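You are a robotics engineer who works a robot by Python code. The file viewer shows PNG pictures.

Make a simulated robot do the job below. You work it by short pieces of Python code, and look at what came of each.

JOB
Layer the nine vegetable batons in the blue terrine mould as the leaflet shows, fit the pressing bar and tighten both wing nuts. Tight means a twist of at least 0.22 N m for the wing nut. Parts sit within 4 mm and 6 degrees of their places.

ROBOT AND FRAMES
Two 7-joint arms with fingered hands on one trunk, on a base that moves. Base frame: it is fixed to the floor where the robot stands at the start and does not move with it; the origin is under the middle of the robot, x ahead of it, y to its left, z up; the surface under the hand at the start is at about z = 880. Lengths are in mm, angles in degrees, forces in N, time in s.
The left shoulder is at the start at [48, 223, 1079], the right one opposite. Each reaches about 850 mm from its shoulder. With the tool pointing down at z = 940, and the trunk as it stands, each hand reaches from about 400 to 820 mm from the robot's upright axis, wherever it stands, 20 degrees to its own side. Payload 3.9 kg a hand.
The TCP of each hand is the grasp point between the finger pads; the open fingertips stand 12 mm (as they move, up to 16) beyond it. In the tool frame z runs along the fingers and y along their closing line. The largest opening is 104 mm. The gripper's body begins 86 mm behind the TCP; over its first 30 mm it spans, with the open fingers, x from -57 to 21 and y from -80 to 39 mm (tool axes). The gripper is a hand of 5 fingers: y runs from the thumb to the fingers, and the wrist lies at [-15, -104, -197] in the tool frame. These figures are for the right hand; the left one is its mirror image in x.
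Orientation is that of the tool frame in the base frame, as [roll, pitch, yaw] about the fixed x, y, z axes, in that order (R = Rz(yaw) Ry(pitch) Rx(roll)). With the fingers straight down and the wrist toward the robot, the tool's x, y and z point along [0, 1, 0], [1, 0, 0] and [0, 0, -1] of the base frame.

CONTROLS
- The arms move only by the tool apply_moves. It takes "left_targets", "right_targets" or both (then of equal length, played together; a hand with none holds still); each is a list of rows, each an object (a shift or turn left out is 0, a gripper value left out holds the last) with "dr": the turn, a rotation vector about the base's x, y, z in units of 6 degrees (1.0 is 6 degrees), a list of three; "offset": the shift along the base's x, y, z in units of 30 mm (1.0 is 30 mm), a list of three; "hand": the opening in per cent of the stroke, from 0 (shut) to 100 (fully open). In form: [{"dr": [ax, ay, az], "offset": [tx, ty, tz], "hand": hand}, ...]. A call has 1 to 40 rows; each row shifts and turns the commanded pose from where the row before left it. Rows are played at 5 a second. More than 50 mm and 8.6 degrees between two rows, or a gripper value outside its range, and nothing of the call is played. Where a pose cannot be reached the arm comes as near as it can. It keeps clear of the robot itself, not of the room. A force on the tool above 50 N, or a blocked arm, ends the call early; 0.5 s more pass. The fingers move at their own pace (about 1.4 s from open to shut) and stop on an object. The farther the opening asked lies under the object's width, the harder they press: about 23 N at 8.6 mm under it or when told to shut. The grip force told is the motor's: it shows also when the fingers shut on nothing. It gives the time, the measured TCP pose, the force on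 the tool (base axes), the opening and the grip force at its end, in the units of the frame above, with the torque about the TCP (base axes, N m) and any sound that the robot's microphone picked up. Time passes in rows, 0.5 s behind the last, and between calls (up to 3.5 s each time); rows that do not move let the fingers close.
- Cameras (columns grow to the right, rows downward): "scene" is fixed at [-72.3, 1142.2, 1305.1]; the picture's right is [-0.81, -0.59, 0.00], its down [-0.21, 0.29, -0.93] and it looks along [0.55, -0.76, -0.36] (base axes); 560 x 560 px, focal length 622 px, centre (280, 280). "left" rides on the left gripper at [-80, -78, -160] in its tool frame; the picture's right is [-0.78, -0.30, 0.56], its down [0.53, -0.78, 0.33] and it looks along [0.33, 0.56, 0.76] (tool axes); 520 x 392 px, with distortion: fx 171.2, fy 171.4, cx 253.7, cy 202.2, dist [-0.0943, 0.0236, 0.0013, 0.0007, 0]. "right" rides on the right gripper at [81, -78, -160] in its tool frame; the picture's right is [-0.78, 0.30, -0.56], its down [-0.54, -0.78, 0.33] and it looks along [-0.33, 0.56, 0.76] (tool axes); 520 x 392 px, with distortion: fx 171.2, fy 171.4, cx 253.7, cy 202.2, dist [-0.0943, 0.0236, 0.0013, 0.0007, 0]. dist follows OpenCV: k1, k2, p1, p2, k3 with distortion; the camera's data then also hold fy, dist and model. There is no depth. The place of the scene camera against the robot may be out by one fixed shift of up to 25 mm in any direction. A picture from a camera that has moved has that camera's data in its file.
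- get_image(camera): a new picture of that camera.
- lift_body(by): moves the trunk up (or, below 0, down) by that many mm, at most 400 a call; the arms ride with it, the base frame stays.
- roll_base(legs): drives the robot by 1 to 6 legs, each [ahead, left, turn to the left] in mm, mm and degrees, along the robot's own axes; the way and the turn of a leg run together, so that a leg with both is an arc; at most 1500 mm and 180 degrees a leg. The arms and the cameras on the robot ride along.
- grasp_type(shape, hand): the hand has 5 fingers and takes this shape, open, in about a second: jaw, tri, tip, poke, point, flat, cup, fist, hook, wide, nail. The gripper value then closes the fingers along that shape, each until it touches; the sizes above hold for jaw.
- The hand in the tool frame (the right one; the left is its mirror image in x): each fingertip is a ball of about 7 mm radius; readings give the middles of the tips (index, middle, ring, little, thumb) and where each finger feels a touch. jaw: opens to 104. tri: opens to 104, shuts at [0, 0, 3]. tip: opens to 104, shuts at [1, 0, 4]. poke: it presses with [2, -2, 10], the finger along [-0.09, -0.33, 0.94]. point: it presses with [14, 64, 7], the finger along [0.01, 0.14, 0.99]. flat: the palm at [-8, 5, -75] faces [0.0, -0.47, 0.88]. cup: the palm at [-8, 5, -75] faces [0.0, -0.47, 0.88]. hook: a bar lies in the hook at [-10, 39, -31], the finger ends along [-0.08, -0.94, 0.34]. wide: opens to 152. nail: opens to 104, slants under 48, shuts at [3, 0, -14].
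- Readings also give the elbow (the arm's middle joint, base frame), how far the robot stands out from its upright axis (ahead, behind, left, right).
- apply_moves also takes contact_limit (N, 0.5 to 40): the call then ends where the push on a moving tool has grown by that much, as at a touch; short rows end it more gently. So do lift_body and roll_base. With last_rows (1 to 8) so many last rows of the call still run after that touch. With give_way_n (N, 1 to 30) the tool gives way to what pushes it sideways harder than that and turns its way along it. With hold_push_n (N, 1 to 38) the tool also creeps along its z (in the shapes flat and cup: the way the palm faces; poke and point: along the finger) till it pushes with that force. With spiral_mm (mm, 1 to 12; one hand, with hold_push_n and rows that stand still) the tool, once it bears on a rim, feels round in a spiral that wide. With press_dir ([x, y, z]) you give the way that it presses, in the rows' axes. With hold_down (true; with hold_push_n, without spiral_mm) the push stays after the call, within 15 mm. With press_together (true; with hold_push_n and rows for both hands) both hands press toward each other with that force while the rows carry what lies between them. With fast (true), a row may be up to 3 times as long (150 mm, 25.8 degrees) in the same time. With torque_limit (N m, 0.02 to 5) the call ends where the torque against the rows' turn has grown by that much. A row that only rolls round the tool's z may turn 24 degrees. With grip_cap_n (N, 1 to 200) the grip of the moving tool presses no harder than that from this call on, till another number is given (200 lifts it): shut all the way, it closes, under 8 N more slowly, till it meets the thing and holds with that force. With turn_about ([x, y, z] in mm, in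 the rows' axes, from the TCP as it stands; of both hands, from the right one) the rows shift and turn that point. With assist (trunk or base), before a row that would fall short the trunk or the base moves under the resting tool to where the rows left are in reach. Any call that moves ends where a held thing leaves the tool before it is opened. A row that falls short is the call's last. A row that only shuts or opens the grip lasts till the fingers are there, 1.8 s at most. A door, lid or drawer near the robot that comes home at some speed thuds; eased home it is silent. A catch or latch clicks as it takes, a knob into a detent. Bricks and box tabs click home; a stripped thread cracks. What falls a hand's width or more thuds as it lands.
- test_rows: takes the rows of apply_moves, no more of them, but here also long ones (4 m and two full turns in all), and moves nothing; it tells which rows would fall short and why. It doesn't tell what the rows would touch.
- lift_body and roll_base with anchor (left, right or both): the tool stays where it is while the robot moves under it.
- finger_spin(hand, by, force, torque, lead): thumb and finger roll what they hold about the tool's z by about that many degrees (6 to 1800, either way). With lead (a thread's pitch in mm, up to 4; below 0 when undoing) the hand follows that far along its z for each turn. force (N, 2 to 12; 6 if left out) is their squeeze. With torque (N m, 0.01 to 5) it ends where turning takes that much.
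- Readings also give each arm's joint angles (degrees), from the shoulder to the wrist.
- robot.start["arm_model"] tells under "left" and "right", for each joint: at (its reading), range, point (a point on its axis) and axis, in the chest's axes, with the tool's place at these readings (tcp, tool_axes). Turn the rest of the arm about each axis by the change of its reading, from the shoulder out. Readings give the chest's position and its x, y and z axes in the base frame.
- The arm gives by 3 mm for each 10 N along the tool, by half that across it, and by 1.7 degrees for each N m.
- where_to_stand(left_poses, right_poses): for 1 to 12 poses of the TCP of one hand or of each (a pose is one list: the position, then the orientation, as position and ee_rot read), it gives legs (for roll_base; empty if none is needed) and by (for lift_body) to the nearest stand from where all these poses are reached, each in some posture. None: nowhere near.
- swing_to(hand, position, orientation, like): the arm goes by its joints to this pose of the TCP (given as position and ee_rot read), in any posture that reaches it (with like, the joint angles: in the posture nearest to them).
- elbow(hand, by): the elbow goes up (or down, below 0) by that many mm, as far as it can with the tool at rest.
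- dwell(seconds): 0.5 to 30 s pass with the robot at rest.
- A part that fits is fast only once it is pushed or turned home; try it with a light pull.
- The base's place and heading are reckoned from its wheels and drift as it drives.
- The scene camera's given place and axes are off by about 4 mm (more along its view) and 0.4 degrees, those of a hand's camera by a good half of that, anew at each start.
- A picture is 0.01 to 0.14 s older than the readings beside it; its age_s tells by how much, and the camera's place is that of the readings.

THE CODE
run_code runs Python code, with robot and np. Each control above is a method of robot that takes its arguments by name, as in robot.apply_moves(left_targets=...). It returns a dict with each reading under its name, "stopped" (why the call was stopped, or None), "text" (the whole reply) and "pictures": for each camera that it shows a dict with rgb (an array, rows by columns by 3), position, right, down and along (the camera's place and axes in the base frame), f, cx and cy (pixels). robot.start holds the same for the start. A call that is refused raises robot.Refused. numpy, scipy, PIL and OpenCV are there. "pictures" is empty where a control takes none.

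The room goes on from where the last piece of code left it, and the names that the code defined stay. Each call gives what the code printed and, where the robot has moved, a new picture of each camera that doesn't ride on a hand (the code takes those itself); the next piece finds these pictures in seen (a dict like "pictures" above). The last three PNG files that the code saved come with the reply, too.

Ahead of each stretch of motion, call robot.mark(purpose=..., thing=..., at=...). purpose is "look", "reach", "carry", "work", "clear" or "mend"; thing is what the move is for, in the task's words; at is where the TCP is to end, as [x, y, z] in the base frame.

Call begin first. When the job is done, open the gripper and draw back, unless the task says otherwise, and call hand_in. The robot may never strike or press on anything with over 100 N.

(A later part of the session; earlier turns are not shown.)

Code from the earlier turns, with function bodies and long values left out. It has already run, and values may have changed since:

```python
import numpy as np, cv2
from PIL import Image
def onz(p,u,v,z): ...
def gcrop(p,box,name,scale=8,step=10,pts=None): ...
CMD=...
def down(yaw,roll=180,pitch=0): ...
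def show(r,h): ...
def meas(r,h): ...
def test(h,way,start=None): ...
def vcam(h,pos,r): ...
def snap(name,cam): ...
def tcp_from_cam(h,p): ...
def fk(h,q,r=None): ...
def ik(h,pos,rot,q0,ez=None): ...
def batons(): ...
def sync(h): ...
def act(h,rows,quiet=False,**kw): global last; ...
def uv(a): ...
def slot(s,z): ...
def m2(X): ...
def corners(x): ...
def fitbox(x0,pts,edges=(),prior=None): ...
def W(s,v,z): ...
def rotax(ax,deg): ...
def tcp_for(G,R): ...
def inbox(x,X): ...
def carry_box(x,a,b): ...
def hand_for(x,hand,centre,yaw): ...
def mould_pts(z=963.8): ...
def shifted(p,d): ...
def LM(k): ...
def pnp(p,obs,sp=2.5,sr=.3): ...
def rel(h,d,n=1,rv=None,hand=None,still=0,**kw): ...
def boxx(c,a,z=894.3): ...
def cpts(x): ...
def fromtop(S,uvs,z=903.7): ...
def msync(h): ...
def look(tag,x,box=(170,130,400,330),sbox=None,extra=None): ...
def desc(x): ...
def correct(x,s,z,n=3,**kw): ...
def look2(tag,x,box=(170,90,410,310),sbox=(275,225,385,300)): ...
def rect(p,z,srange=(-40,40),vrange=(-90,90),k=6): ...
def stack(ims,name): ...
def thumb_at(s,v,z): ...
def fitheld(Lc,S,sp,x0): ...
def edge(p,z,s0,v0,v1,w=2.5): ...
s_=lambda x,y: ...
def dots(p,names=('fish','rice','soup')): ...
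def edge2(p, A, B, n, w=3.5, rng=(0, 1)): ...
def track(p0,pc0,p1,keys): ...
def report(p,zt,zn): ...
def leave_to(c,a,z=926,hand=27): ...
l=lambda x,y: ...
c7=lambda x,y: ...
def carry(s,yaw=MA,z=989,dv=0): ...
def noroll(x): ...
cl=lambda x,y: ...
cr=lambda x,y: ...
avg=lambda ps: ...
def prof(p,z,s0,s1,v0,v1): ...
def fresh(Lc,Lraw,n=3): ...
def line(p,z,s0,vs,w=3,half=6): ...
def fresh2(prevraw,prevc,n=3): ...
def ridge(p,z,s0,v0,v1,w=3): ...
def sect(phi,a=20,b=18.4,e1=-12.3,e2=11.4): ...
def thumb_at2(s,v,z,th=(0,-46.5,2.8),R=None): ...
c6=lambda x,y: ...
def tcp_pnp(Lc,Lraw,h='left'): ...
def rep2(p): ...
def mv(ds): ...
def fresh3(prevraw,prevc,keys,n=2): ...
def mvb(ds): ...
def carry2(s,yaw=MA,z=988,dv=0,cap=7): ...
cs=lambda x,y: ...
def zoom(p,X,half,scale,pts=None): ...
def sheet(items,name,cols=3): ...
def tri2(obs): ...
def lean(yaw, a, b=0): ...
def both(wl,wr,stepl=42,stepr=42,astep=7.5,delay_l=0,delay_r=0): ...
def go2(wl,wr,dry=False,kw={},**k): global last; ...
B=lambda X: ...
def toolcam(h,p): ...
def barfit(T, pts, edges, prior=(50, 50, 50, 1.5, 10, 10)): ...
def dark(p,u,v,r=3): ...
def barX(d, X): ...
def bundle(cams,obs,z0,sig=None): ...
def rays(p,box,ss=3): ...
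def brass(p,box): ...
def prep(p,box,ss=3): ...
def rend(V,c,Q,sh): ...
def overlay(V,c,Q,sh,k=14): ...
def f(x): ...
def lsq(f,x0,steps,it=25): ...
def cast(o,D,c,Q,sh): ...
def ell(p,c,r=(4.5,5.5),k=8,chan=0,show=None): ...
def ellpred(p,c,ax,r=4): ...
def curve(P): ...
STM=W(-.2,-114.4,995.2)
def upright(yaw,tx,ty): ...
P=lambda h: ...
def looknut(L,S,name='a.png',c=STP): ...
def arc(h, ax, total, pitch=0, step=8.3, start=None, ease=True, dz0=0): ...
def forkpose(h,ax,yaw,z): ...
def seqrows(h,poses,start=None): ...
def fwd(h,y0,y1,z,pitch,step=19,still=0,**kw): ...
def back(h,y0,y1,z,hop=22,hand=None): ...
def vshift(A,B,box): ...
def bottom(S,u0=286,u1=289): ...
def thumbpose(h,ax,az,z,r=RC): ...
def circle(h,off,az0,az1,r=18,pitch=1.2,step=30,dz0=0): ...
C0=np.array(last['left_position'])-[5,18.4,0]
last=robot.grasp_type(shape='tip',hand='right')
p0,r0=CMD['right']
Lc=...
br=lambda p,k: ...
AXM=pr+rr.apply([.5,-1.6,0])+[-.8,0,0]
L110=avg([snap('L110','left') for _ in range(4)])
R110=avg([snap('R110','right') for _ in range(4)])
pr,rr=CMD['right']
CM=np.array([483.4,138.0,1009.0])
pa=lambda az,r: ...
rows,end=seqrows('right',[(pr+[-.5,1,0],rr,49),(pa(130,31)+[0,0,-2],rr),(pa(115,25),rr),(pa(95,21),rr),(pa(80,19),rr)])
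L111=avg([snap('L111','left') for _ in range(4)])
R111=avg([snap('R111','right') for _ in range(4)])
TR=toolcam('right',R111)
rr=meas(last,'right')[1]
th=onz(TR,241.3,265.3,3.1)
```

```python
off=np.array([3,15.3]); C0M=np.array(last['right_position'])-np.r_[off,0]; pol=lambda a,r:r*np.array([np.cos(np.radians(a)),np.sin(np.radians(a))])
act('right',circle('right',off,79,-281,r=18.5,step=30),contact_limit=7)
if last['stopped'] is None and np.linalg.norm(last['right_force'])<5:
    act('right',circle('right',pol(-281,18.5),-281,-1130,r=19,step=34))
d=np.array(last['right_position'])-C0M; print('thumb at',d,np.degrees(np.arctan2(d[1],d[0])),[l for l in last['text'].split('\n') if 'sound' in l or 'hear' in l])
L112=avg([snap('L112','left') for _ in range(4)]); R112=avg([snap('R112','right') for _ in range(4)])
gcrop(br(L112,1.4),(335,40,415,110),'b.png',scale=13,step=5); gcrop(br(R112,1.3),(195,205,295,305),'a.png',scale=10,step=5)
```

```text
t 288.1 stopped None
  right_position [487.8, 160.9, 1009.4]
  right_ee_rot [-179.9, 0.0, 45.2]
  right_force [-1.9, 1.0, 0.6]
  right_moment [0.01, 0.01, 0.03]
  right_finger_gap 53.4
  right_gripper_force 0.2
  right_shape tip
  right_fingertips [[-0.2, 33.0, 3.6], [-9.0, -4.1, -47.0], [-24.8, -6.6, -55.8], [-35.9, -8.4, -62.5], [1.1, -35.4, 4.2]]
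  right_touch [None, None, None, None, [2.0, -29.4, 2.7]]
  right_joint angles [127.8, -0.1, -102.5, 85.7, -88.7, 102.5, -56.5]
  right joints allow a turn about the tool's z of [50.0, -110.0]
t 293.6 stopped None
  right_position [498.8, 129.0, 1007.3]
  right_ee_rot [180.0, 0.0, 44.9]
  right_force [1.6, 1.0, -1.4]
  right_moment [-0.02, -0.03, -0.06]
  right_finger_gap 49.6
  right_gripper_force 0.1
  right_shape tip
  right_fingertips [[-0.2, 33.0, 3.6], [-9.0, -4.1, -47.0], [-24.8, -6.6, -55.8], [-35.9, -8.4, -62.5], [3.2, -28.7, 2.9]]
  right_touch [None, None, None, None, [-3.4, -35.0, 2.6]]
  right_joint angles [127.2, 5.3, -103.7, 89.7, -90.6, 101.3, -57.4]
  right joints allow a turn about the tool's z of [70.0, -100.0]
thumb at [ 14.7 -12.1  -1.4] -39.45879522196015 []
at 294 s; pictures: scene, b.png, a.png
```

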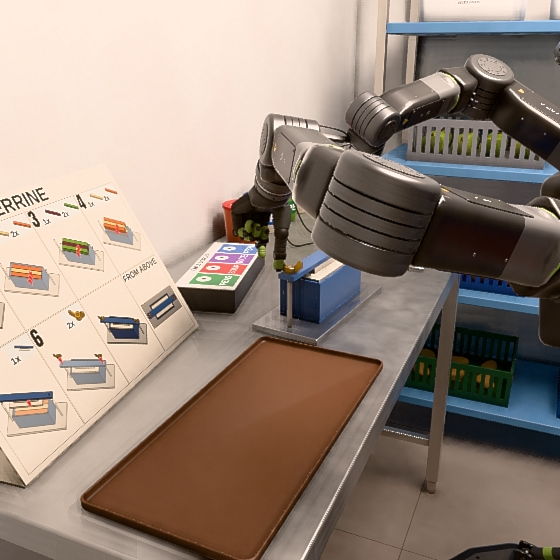

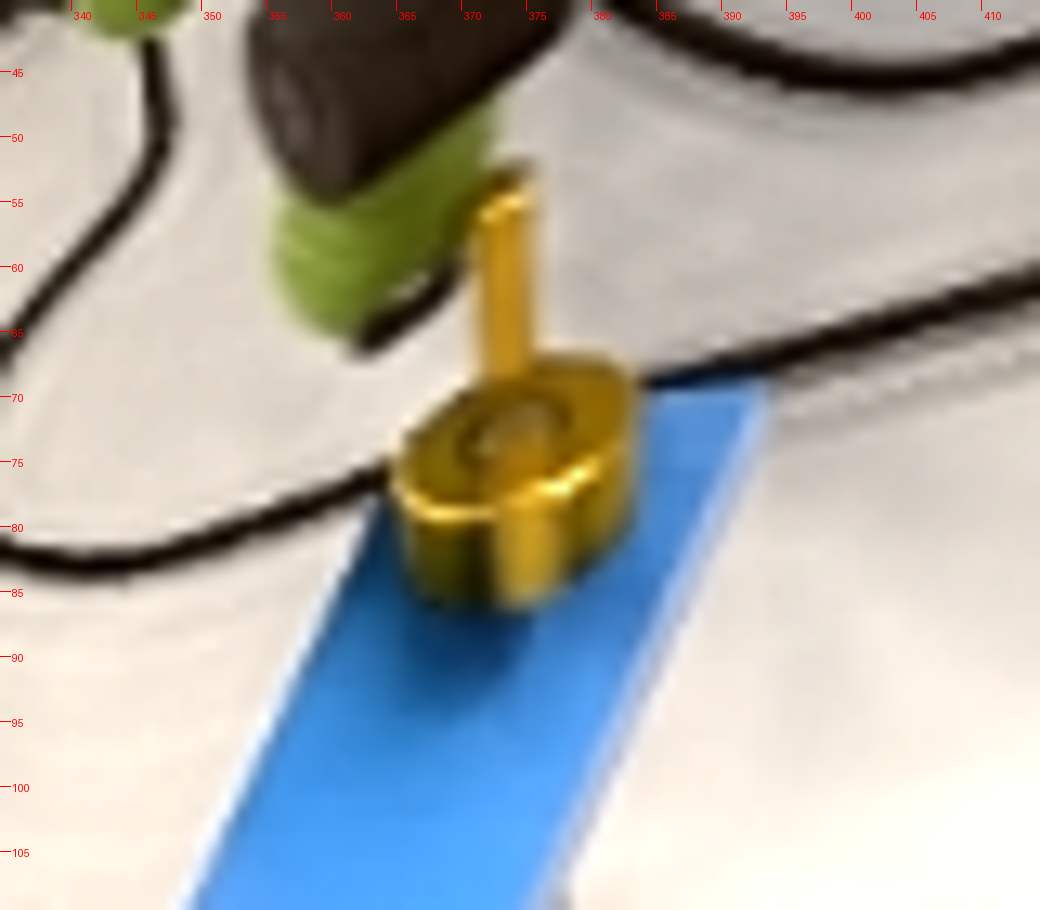

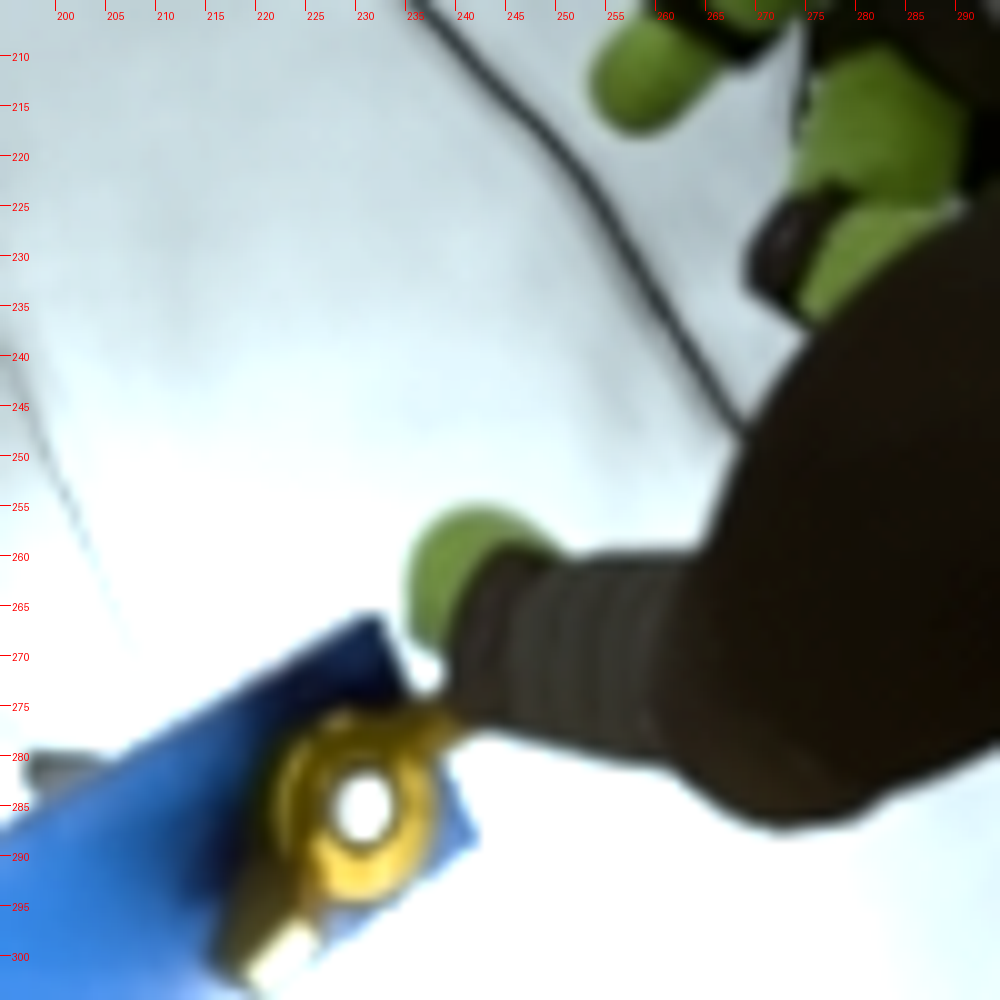

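```python
act('right',circle('right',pol(-50,19),-50,-590,r=17,step=30,dz0=-2.8,pitch=1.0),contact_limit=6.5)
d=np.array(last['right_position'])-C0M; print('thumb at',d,np.degrees(np.arctan2(d[1],d[0])),[l for l in last['text'].split('\n') if 'sound' in l or 'hear' in l])
L113=avg([snap('L113','left') for _ in range(4)]); R113=avg([snap('R113','right') for _ in range(4)]); S113=avg([snap('S113','scene') for _ in range(6)])
gcrop(br(L113,1.4),(335,40,415,110),'b.png',scale=13,step=5); gcrop(br(R113,1.3),(195,205,295,305),'a.png',scale=10,step=5); gcrop(S113,(265,245,315,290),'c.png',scale=18,step=5)
```

```text
t 298.9 stopped stopped in row 11 (right hand): the force on the tool changed by as much as was asked; the commanded pose now lies on the row's line, as far along as the tool got
  right_position [497.4, 152.5, 1002.7]
  right_ee_rot [-179.7, 0.1, 45.4]
  right_force [-3.5, 4.4, -0.3]
  right_moment [-0.01, -0.02, -0.07]
  right_finger_gap 51.3
  right_gripper_force 0.0
  right_shape tip
  right_fingertips [[-0.2, 33.0, 3.6], [-9.0, -4.1, -47.0], [-24.8, -6.6, -55.8], [-35.9, -8.4, -62.5], [2.2, -33.0, 3.0]]
  right_touch [None, None, None, None, [-0.9, -28.2, 2.2]]
  right_joint angles [126.1, 1.3, -103.2, 85.8, -90.5, 101.4, -57.6]
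  right joints allow a turn about the tool's z of [60.0, -100.0]
  stopped in row 11 (right hand) the force on the tool changed by as much as was asked; the commanded pose now lies on the row's line, as far along as the tool got
thumb at [13.3 11.4 -6. ] 40.60129464500458 []
at 299 s; pictures: scene, b.png, a.png, c.png
```

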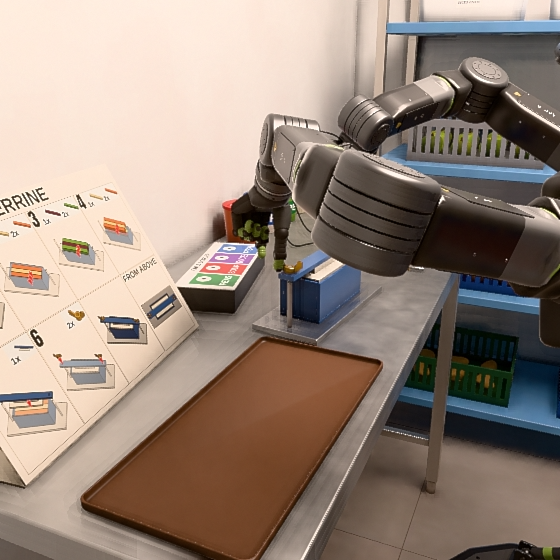

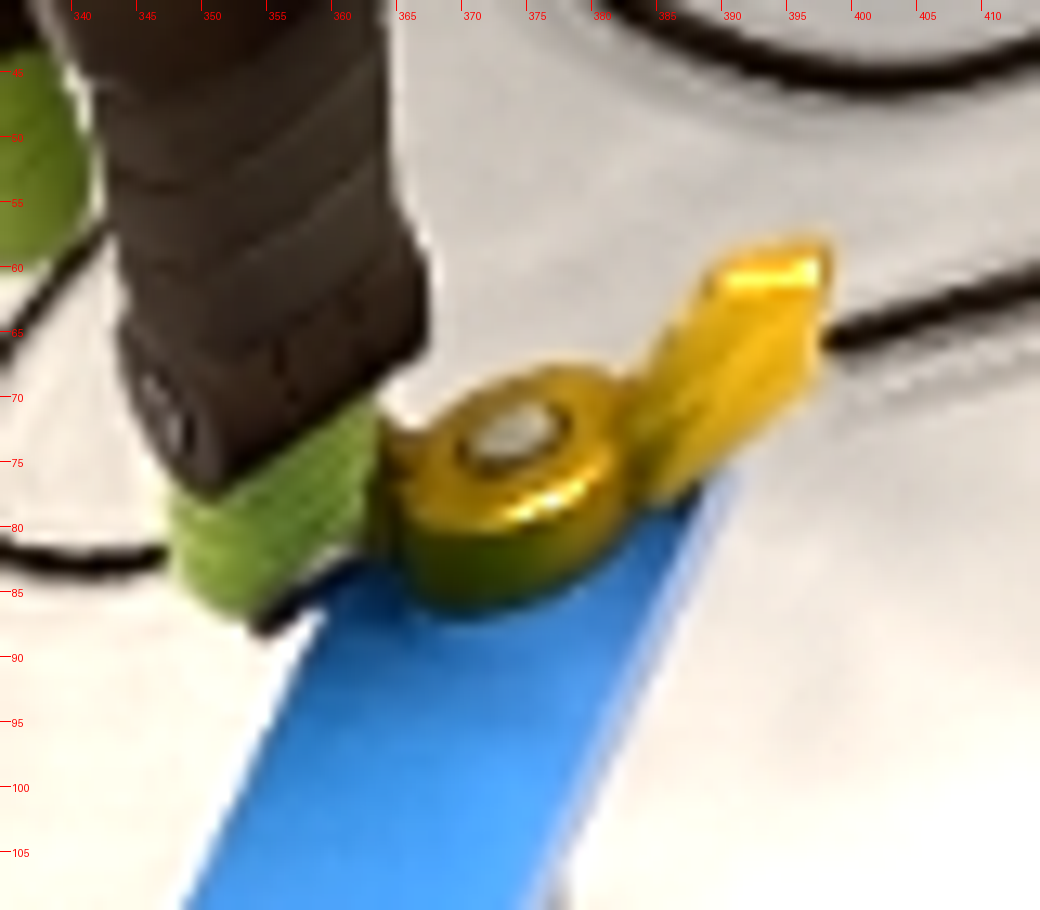

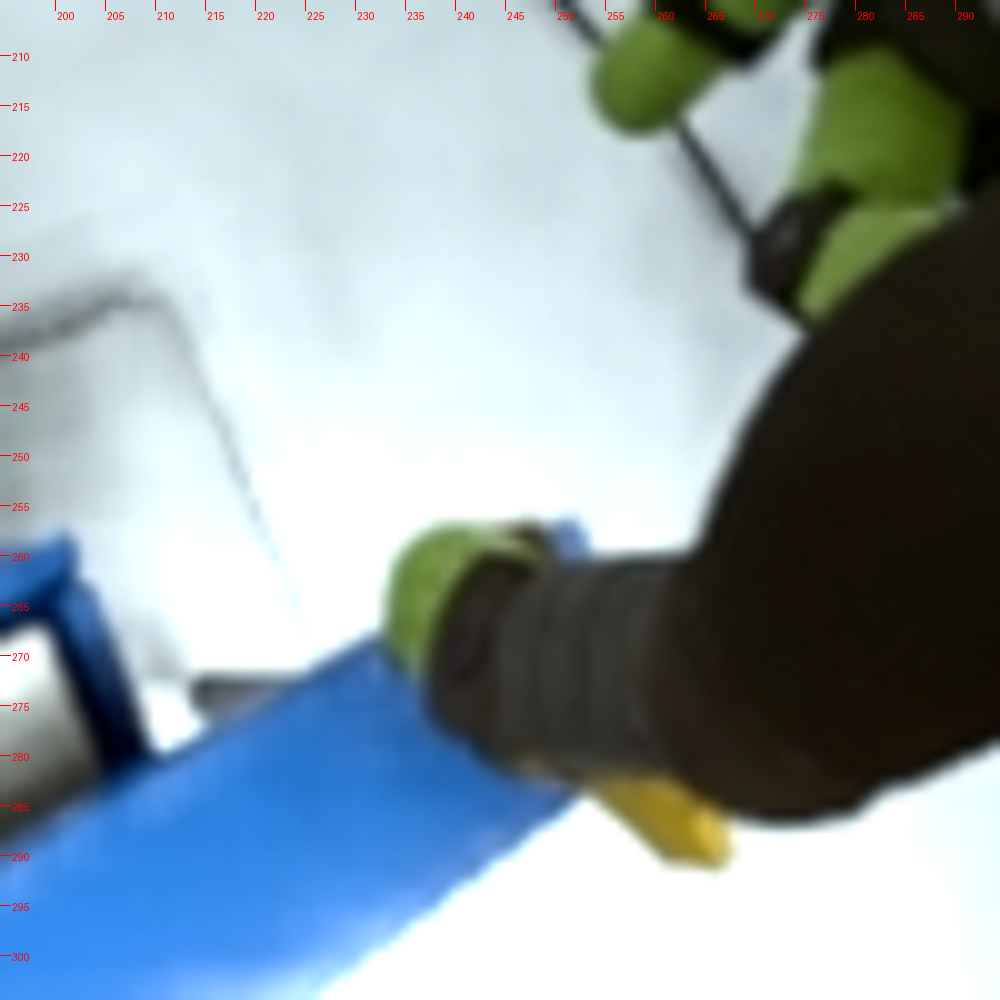

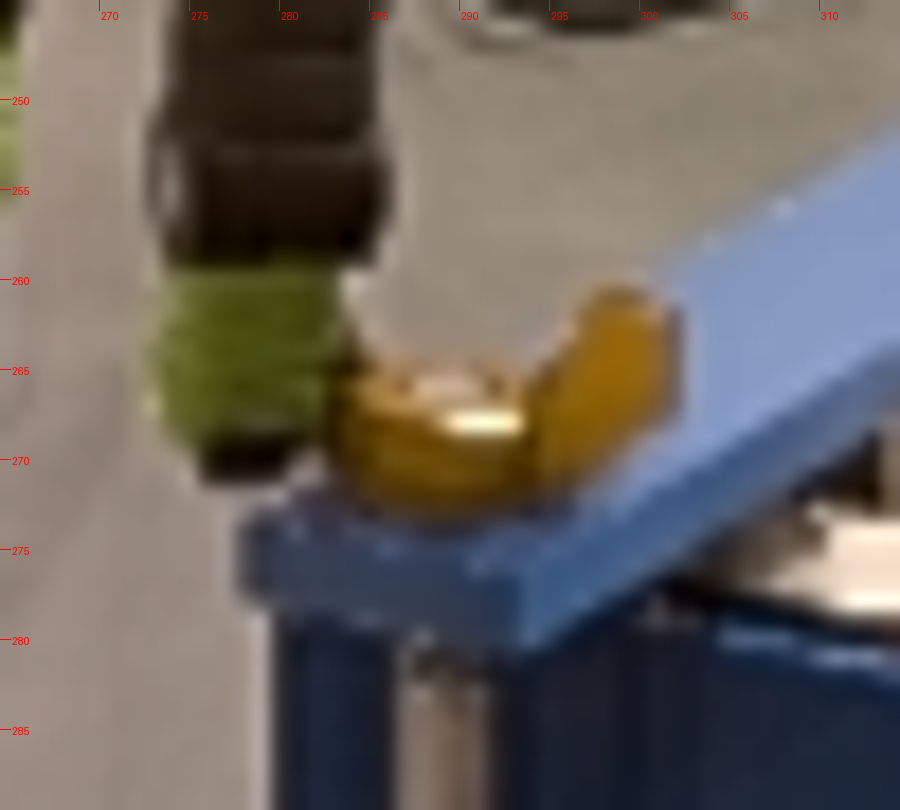

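```python
robot.mark(purpose='work',thing='wing nut',at=[467,358,1001])
act('left',circle('left',pol(45,18.3),45,-255,r=17,step=25,dz0=0,pitch=0.5),contact_limit=7)
d=np.array(last['left_position'])-C0; print('thumb at',d,np.degrees(np.arctan2(d[1],d[0])),[l for l in last['text'].split('\n') if 'sound' in l or 'hear' in l],last['right_force'])
L114=avg([snap('L114','left') for _ in range(4)]); S114=avg([snap('S114','scene') for _ in range(6)])
gcrop(L114,(205,190,315,300),'a.png',scale=9,step=10); gcrop(S114,(265,245,315,290),'c.png',scale=18,step=5)
```

```text
t 301.0 stopped stopped in row 5 (left hand): the force on the tool changed by as much as was asked; the commanded pose now lies on the row's line, as far along as the tool got
  left_position [481.9, 365.8, 1002.0]
  left_ee_rot [179.8, -0.3, 59.5]
  left_force [4.1, 1.8, 1.2]
  left_moment [-0.02, 0.05, -0.14]
  left_finger_gap 47.7
  left_gripper_force 0.1
  left_shape tip
  left_fingertips [[-0.1, 31.4, 4.0], [9.5, -4.0, -47.9], [24.5, -6.7, -55.3], [36.3, -7.8, -61.8], [-1.4, -28.0, 2.6]]
  left_touch [None, None, None, None, [-6.6, -35.6, -3.9]]
  left_joint angles [139.4, 62.7, -118.8, 114.6, 97.6, -56.1, 20.7]
  left joints allow a turn about the tool's z of [180.0, -80.0]
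  stopped in row 5 (left hand) the force on the tool changed by as much as was asked; the commanded pose now lies on the row's line, as far along as the tool got
thumb at [ 13.1 -10.3  -4.4] -38.17653760096658 [] [-0.9, 4.0, -1.3]
at 301 s; pictures: scene, a.png, c.png
```

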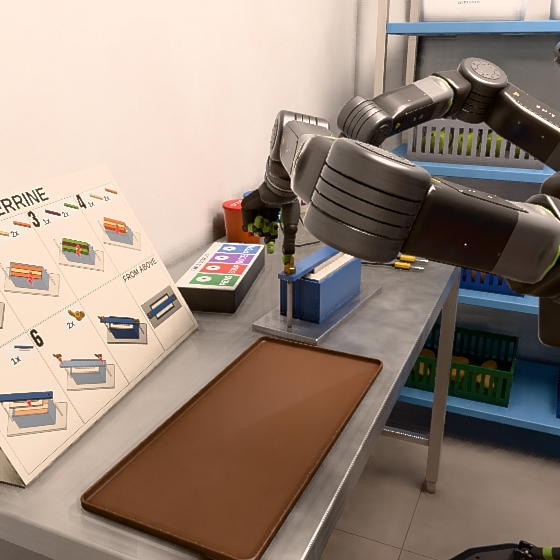

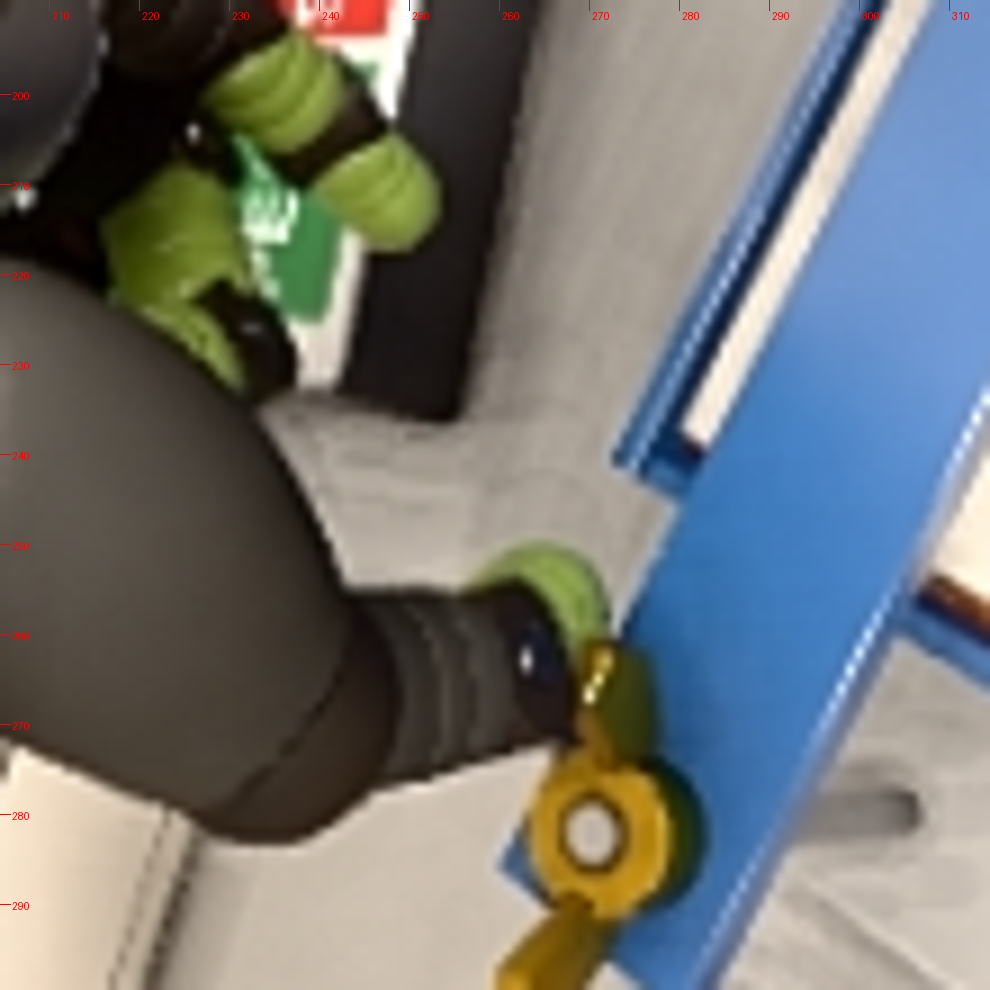

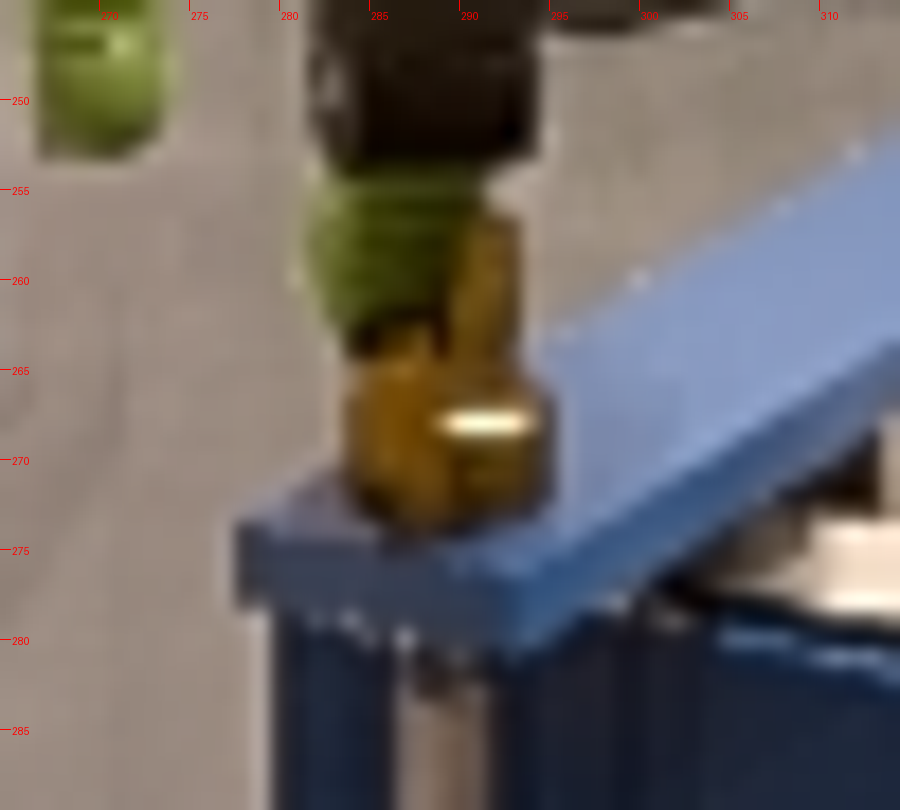

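```python
msync('left'); msync('right')
AXR={'left':np.array([439.0,393.4]),'right':np.array([460.3,163.7])}; FK={'left':np.array([.2,-.7,0]),'right':np.array([.3,-.7,0])}; ZF={'left':1000.3,'right':1002.0}
def tofork(h,y0,y1,rel_):
    p0,r0=CMD[h]; pe,re=forkpose(h,AXR[h],y1,ZF[h]); zt=ZF[h]+21; big=abs(y1-y0)>60
    ys=[y0+4,y0+12,y0+20]+list(np.linspace(y0+20,y1-6,5)[1:])+[y1,y1,y1] if big else list(np.linspace(y0,y1,8)[1:])+[y1]*3
    xy=[p0[:2]+rel_,p0[:2]*.6+pe[:2]*.4]+[pe[:2]]*8; zs=[ZF[h]+10,zt]+[zt]*5+[ZF[h]+11,ZF[h]+4,ZF[h]]
    if not big: xy[2:7]=[p0[:2]*(1-t)+pe[:2]*t for t in(.6,.8,.92,1,1)]; xy[1]=p0[:2]*.8+pe[:2]*.2
    return seqrows(h,[(np.r_[a,z],down(y),20 if i==1 else None) for i,(a,z,y) in enumerate(zip(xy,zs,ys))])
rl,el=tofork('left',59.5,76,np.array([2.5,1.5])); rr_,er=tofork('right',45.4,143,np.array([-1.5,2.5]))
t=robot.test_rows(left_targets=rl,right_targets=rr_)['text']; print(t.split('\n')[0])
if t.startswith('every'):
    last=robot.apply_moves(left_targets=rl,right_targets=rr_); CMD['left'],CMD['right']=el,er; show(last,'left'); show(last,'right'); print(el[0],er[0])
    L115=avg([snap('L115','left') for _ in range(4)]); R115=avg([snap('R115','right') for _ in range(4)]); S115=avg([snap('S115','scene') for _ in range(6)])
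    gcrop(br(L115,1.3),(220,200,290,275),'a.png',scale=12,step=5); gcrop(br(R115,1.3),(215,200,285,275),'b.png',scale=12,step=5); gcrop(br(S115,1.3),(265,240,315,290),'c.png',scale=18,step=5)
```

```text
every row is in reach
t 304.2 stopped None
  left_position [437.7, 390.4, 998.5]
  left_ee_rot [180.0, 0.4, 76.4]
  left_force [-0.8, 0.5, 0.0]
  left_moment [-0.01, -0.02, -0.04]
  left_finger_gap 18.3
  left_gripper_force 0.0
  left_shape tip
  left_fingertips [[0.4, 17.4, 4.1], [9.4, -4.1, -47.7], [24.5, -6.7, -55.3], [36.3, -7.8, -61.8], [0.6, -18.6, 3.3]]
  left_joint angles [144.7, 70.3, -120.8, 125.8, 86.3, -64.8, 43.4]
  left joints allow a turn about the tool's z of [200.0, -150.0]
  right joints allow a turn about the tool's z of [160.0, -10.0]
t 304.2 stopped None
  right_position [462.9, 161.8, 1016.5]
  right_ee_rot [178.7, 0.2, 143.0]
  right_force [-2.3, -3.6, 20.0]
  right_moment [0.16, -0.22, 0.0]
  right_finger_gap 17.9
  right_gripper_force 0.0
  right_shape tip
  right_fingertips [[1.6, 14.7, 2.8], [-9.0, -4.1, -47.0], [-24.4, -7.2, -55.4], [-36.6, -8.1, -61.0], [-0.1, -18.0, 4.3]]
  right_touch [[-4.4, 14.2, 9.7], None, None, None, None]
  right_joint angles [115.1, 27.4, -88.6, 105.0, -89.9, 60.9, -150.7]
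  left joints allow a turn about the tool's z of [200.0, -150.0]
  right joints allow a turn about the tool's z of [160.0, -10.0]
[ 439.6  393.  1000.3] [ 461.   164.1 1002. ]
at 304 s; pictures: scene, a.png, b.png, c.png
```

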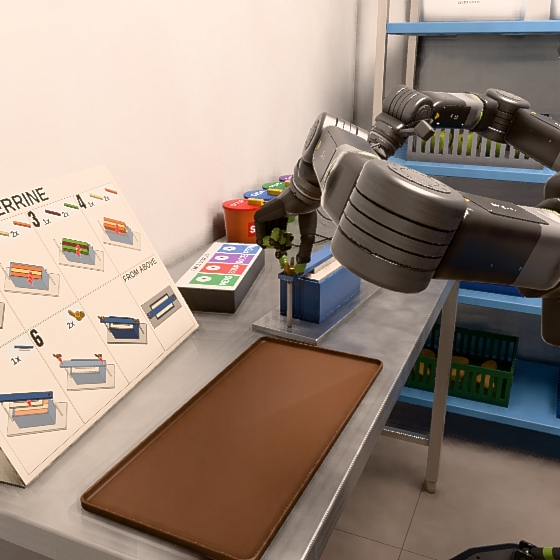

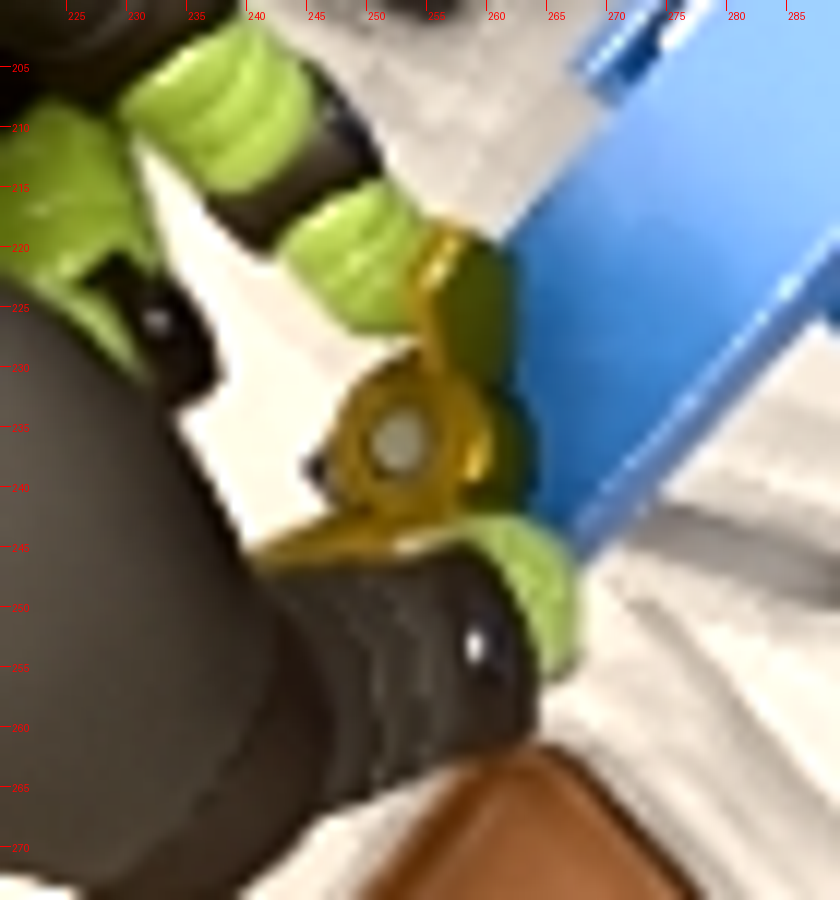

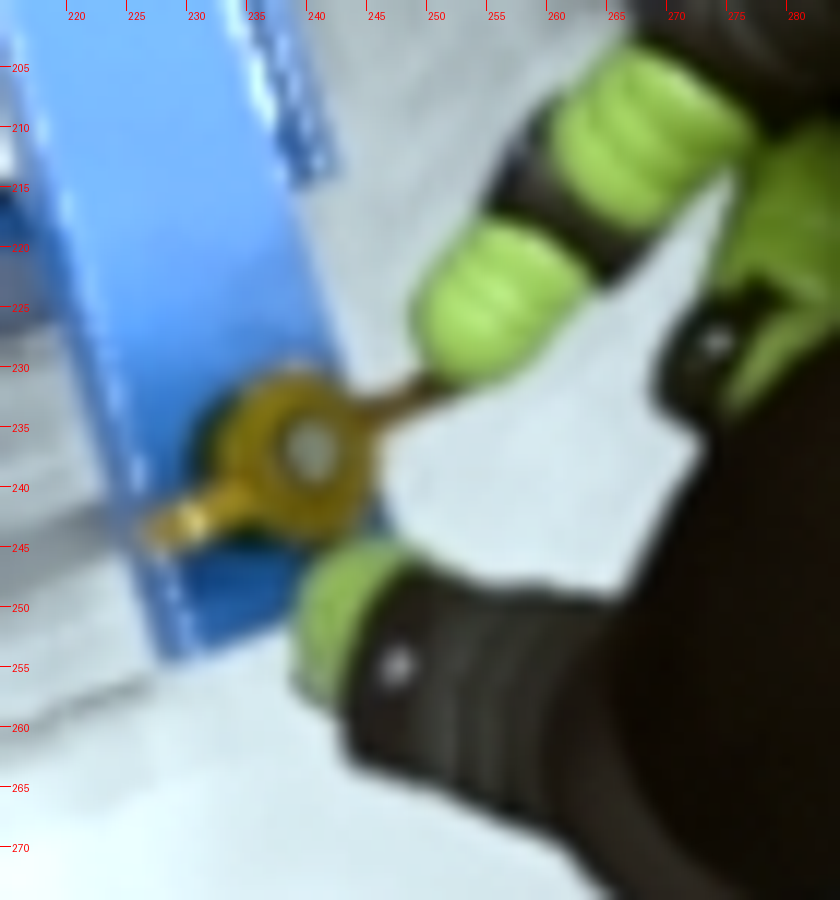

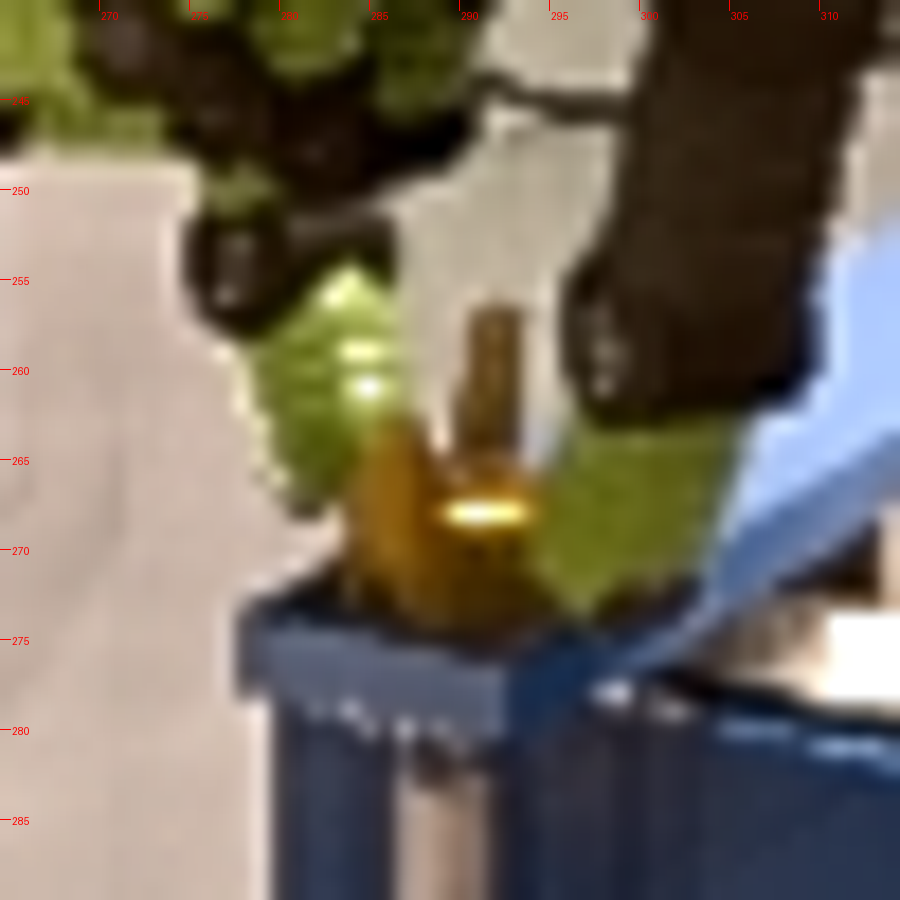

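```python
TR=toolcam('right',R115); t,r=tcp_from_cam('right',R115); print(t,last['right_position'])
for z in(19,20.5,22): print(z,onz(TR,240.3,237,z),onz(TR,227,244.2,z-6))
print('idx',onz(TR,254.6,225.6,2.8),'thumb',onz(TR,246,252,4.3))
TL=toolcam('left',L115); print('left hub',[onz(TL,252.6,236.3,z) for z in(2,4)],'idx',onz(TL,250.5,221.5,4.1),'thumb',onz(TL,260,250.3,3.3))
```

```text
[ 463.5  160.9 1015.1] [462.9, 161.8, 1016.5]
19 [ 3.6 -1.3 19. ] [ 18.  -19.1  13. ]
20.5 [ 2.9 -0.7 20.5] [ 17.4 -18.6  14.5]
22 [ 2.3 -0.1 22. ] [ 16.9 -18.1  16. ]
idx [-1.3 13.3  2.8] thumb [ -2.7 -19.5   4.3]
left hub [array([7.1, 2.1, 2. ]), array([8.2, 3.1, 4. ])] idx [ 4.6 21.7  4.1] thumb [  4.6 -16.4   3.3]
at 304 s; pictures: none, as the robot has not moved
```

```python
robot.mark(purpose='mend',thing='wing nut',at=[460,165,1002])
p0,r0=CMD['right']; AXR['right']=AXR['right']+1.5*uv(143)[1]; pe,re=forkpose('right',AXR['right'],150,ZF['right'])
rows,end=seqrows('right',[(p0+[0,0,11],r0),(p0+[0,0,17],r0,22),(pe+[0,0,17],re)])
act('right',rows,quiet=True); print(last['stopped'],last['right_position'],last['right_force'],last.get('right_touch'))
CMD['right']=end
rows,end=seqrows('right',[(pe+[0,0,z],re) for z in(13,9,5,2,0)])
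act('right',rows,contact_limit=3); CMD['right']=end if last['stopped'] is None else meas(last,'right')
R116=avg([snap('R116','right') for _ in range(4)]); L116=avg([snap('L116','left') for _ in range(4)]); TR=toolcam('right',R116)
gcrop(br(R116,1.3),(215,200,285,275),'b.png',scale=12,step=5); Image.fromarray(L116['rgb']).resize((1040,784),Image.BICUBIC).save('l.png')
```

```text
Traceback (most recent call last):
  File "code201", line 2, in <module>
    p0,r0=CMD['right']; AXR['right']=AXR['right']+1.5*uv(143)[1]; pe,re=forkpose('right',AXR['right'],150,ZF['right'])
                                     ~~~~~~~~~~~~^~~~~~~~~~~~~~~
ValueError: operands could not be broadcast together with shapes (2,) (3,)
at 304 s; pictures: none, as the robot has not moved
```

```python
p0,r0=CMD['right']; AXR['right']=AXR['right']+1.5*uv(143)[1][:2]; pe,re=forkpose('right',AXR['right'],150,ZF['right'])
rows,end=seqrows('right',[(p0+[0,0,11],r0),(p0+[0,0,18],r0,22),(pe+[0,0,18],re)])
act('right',rows,quiet=True); print(last['stopped'],last['right_position'],last['right_force'],last.get('right_touch'))
CMD['right']=end
rows,end=seqrows('right',[(pe+[0,0,z],re) for z in(13,9,5,2,0)])
act('right',rows,contact_limit=3); CMD['right']=end if last['stopped'] is None else meas(last,'right'); print(pe)
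R116=avg([snap('R116','right') for _ in range(4)]); L116=avg([snap('L116','left') for _ in range(4)]); TR=toolcam('right',R116)
gcrop(br(R116,1.3),(215,200,285,275),'b.png',scale=12,step=5); Image.fromarray(L116['rgb']).resize((1040,784),Image.BICUBIC).save('l.png')
```

```text
None [461.0, 162.0, 1022.0] [0.4, 0.1, 0.5] None
t 306.8 stopped None
  right_position [460.8, 162.6, 1002.4]
  right_ee_rot [-179.8, 0.0, 150.2]
  right_force [-0.8, -0.2, 0.3]
  right_moment [0.0, 0.01, 0.05]
  right_finger_gap 24.1
  right_gripper_force 0.2
  right_shape tip
  right_fingertips [[-0.3, 18.1, 4.1], [-9.0, -4.1, -47.0], [-24.4, -7.2, -55.4], [-36.6, -8.1, -61.0], [0.4, -19.2, 3.9]]
  right_joint angles [112.3, 27.2, -87.2, 103.5, -86.3, 61.0, -160.4]
  right joints allow a turn about the tool's z of [170.0, 0.0]
[ 459.7  165.1 1002. ]
at 307 s; pictures: scene, b.png, l.png
```

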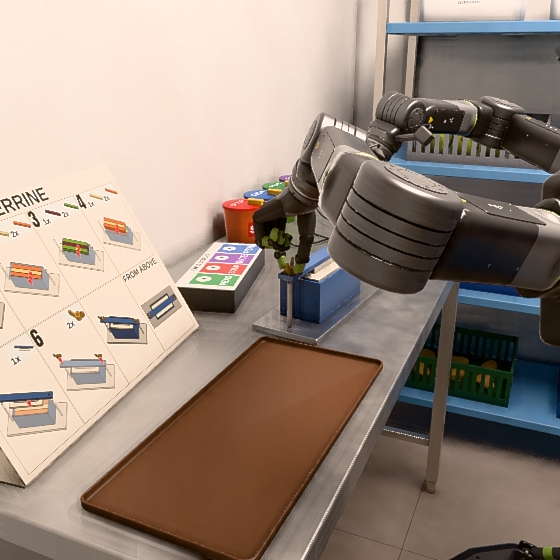

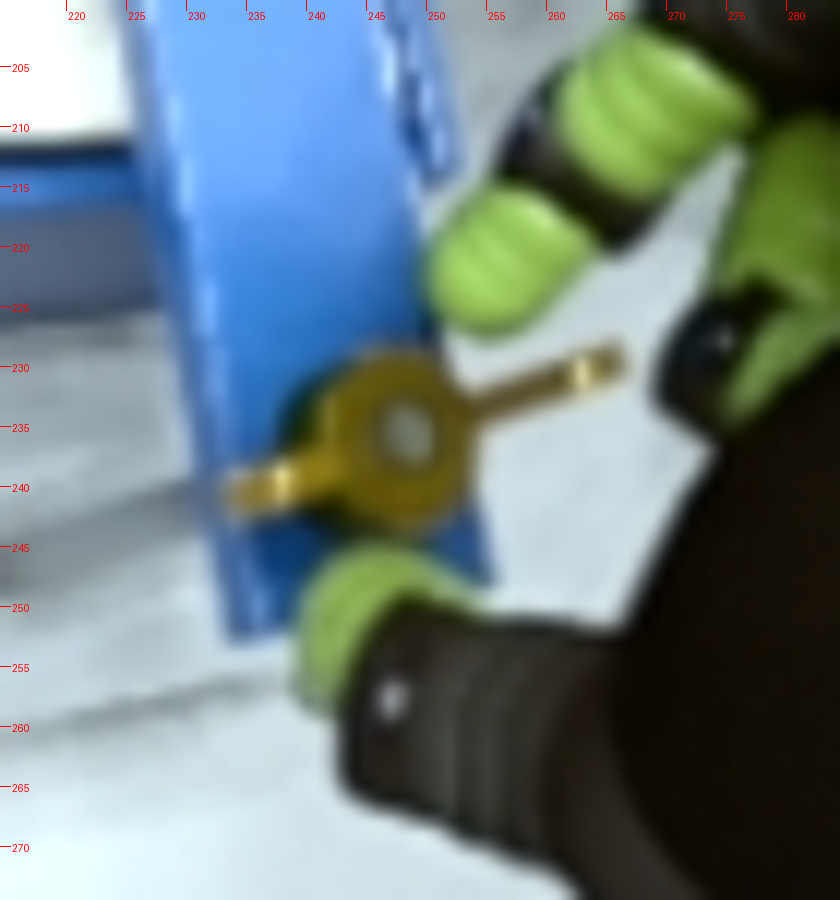

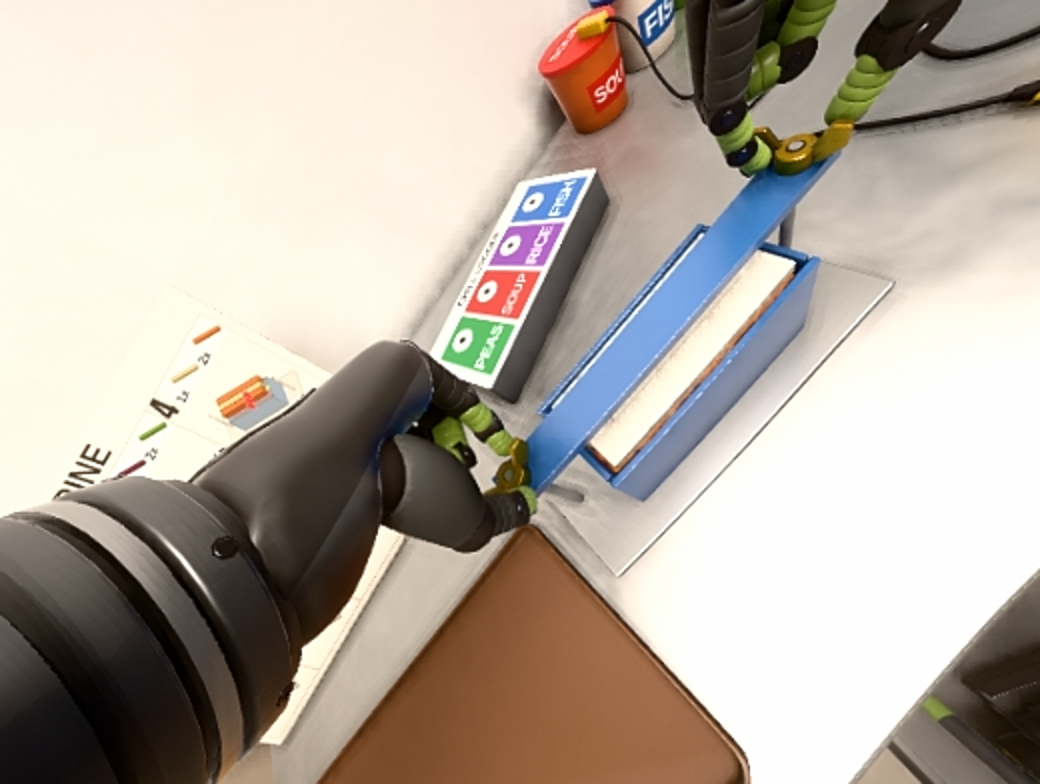

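```python
def twist(h,ang,lim,step=5,shift=(0,0,0),hand=None,still=0,nsh=2,**kw):
    # clockwise about the fork's middle; shift is spread over the first rows
    p,r=CMD[h]; ax=p+r.apply(FK[h]); rows=arc(h,ax,-ang,0,step=step)
    for row in rows[:nsh]: row['offset']=(np.array(row['offset'])+np.array(shift)/30/nsh).tolist()
    if hand is not None: rows[0]['hand']=hand
    if lim: kw['torque_limit']=lim
    act(h,rows+[{'offset':[0,0,0]}]*still,quiet=True,**kw); msync(h); rep(h)
def rep(h):
    p,r=meas(last,h); F=np.array(last.get(h+'_mean force',last[h+'_force'])); T=last.get(h+'_touch')
    print(h,last['stopped'],'\n  t',last['time'],p,last[h+'_ee_rot'],'F',F,'tool',np.round(r.inv().apply(F),1),'M',last[h+'_moment'],'\n  tips',last[h+'_fingertips'][0],last[h+'_fingertips'][4],'touch',T and (T[0],T[4]),[l for l in last['text'].split('\n') if 'sound' in l or 'hear' in l])
robot.mark(purpose='work',thing='wing nut',at=[439,393,1000])
msync('left'); twist('left',130,0.16,shift=2.8*uv(76)[1]+[0,0,1.2],contact_limit=12)
L117=avg([snap('L117','left') for _ in range(4)]); S117=avg([snap('S117','scene') for _ in range(6)])
gcrop(br(L117,1.3),(220,200,290,275),'a.png',scale=12,step=5); gcrop(br(S117,1.3),(265,240,315,290),'c.png',scale=18,step=5)
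```

```text
left stopped in row 16 (left hand): the torque grew by the amount asked; the commanded pose is now the measured one 
  t 311.8 [439.8 393.6 999.4] [179.8, 0.3, 2.1] F [ 1.2 -0.1  1.5] tool [ 1.2  0.1 -1.5] M [-0.03, -0.04, 0.1] 
  tips [0.4, 17.4, 4.1] [-3.4, -17.1, 3.2] touch ([-5.0, 15.9, 4.8], [0.7, -15.4, 3.2]) []
at 312 s; pictures: scene, a.png, c.png
```

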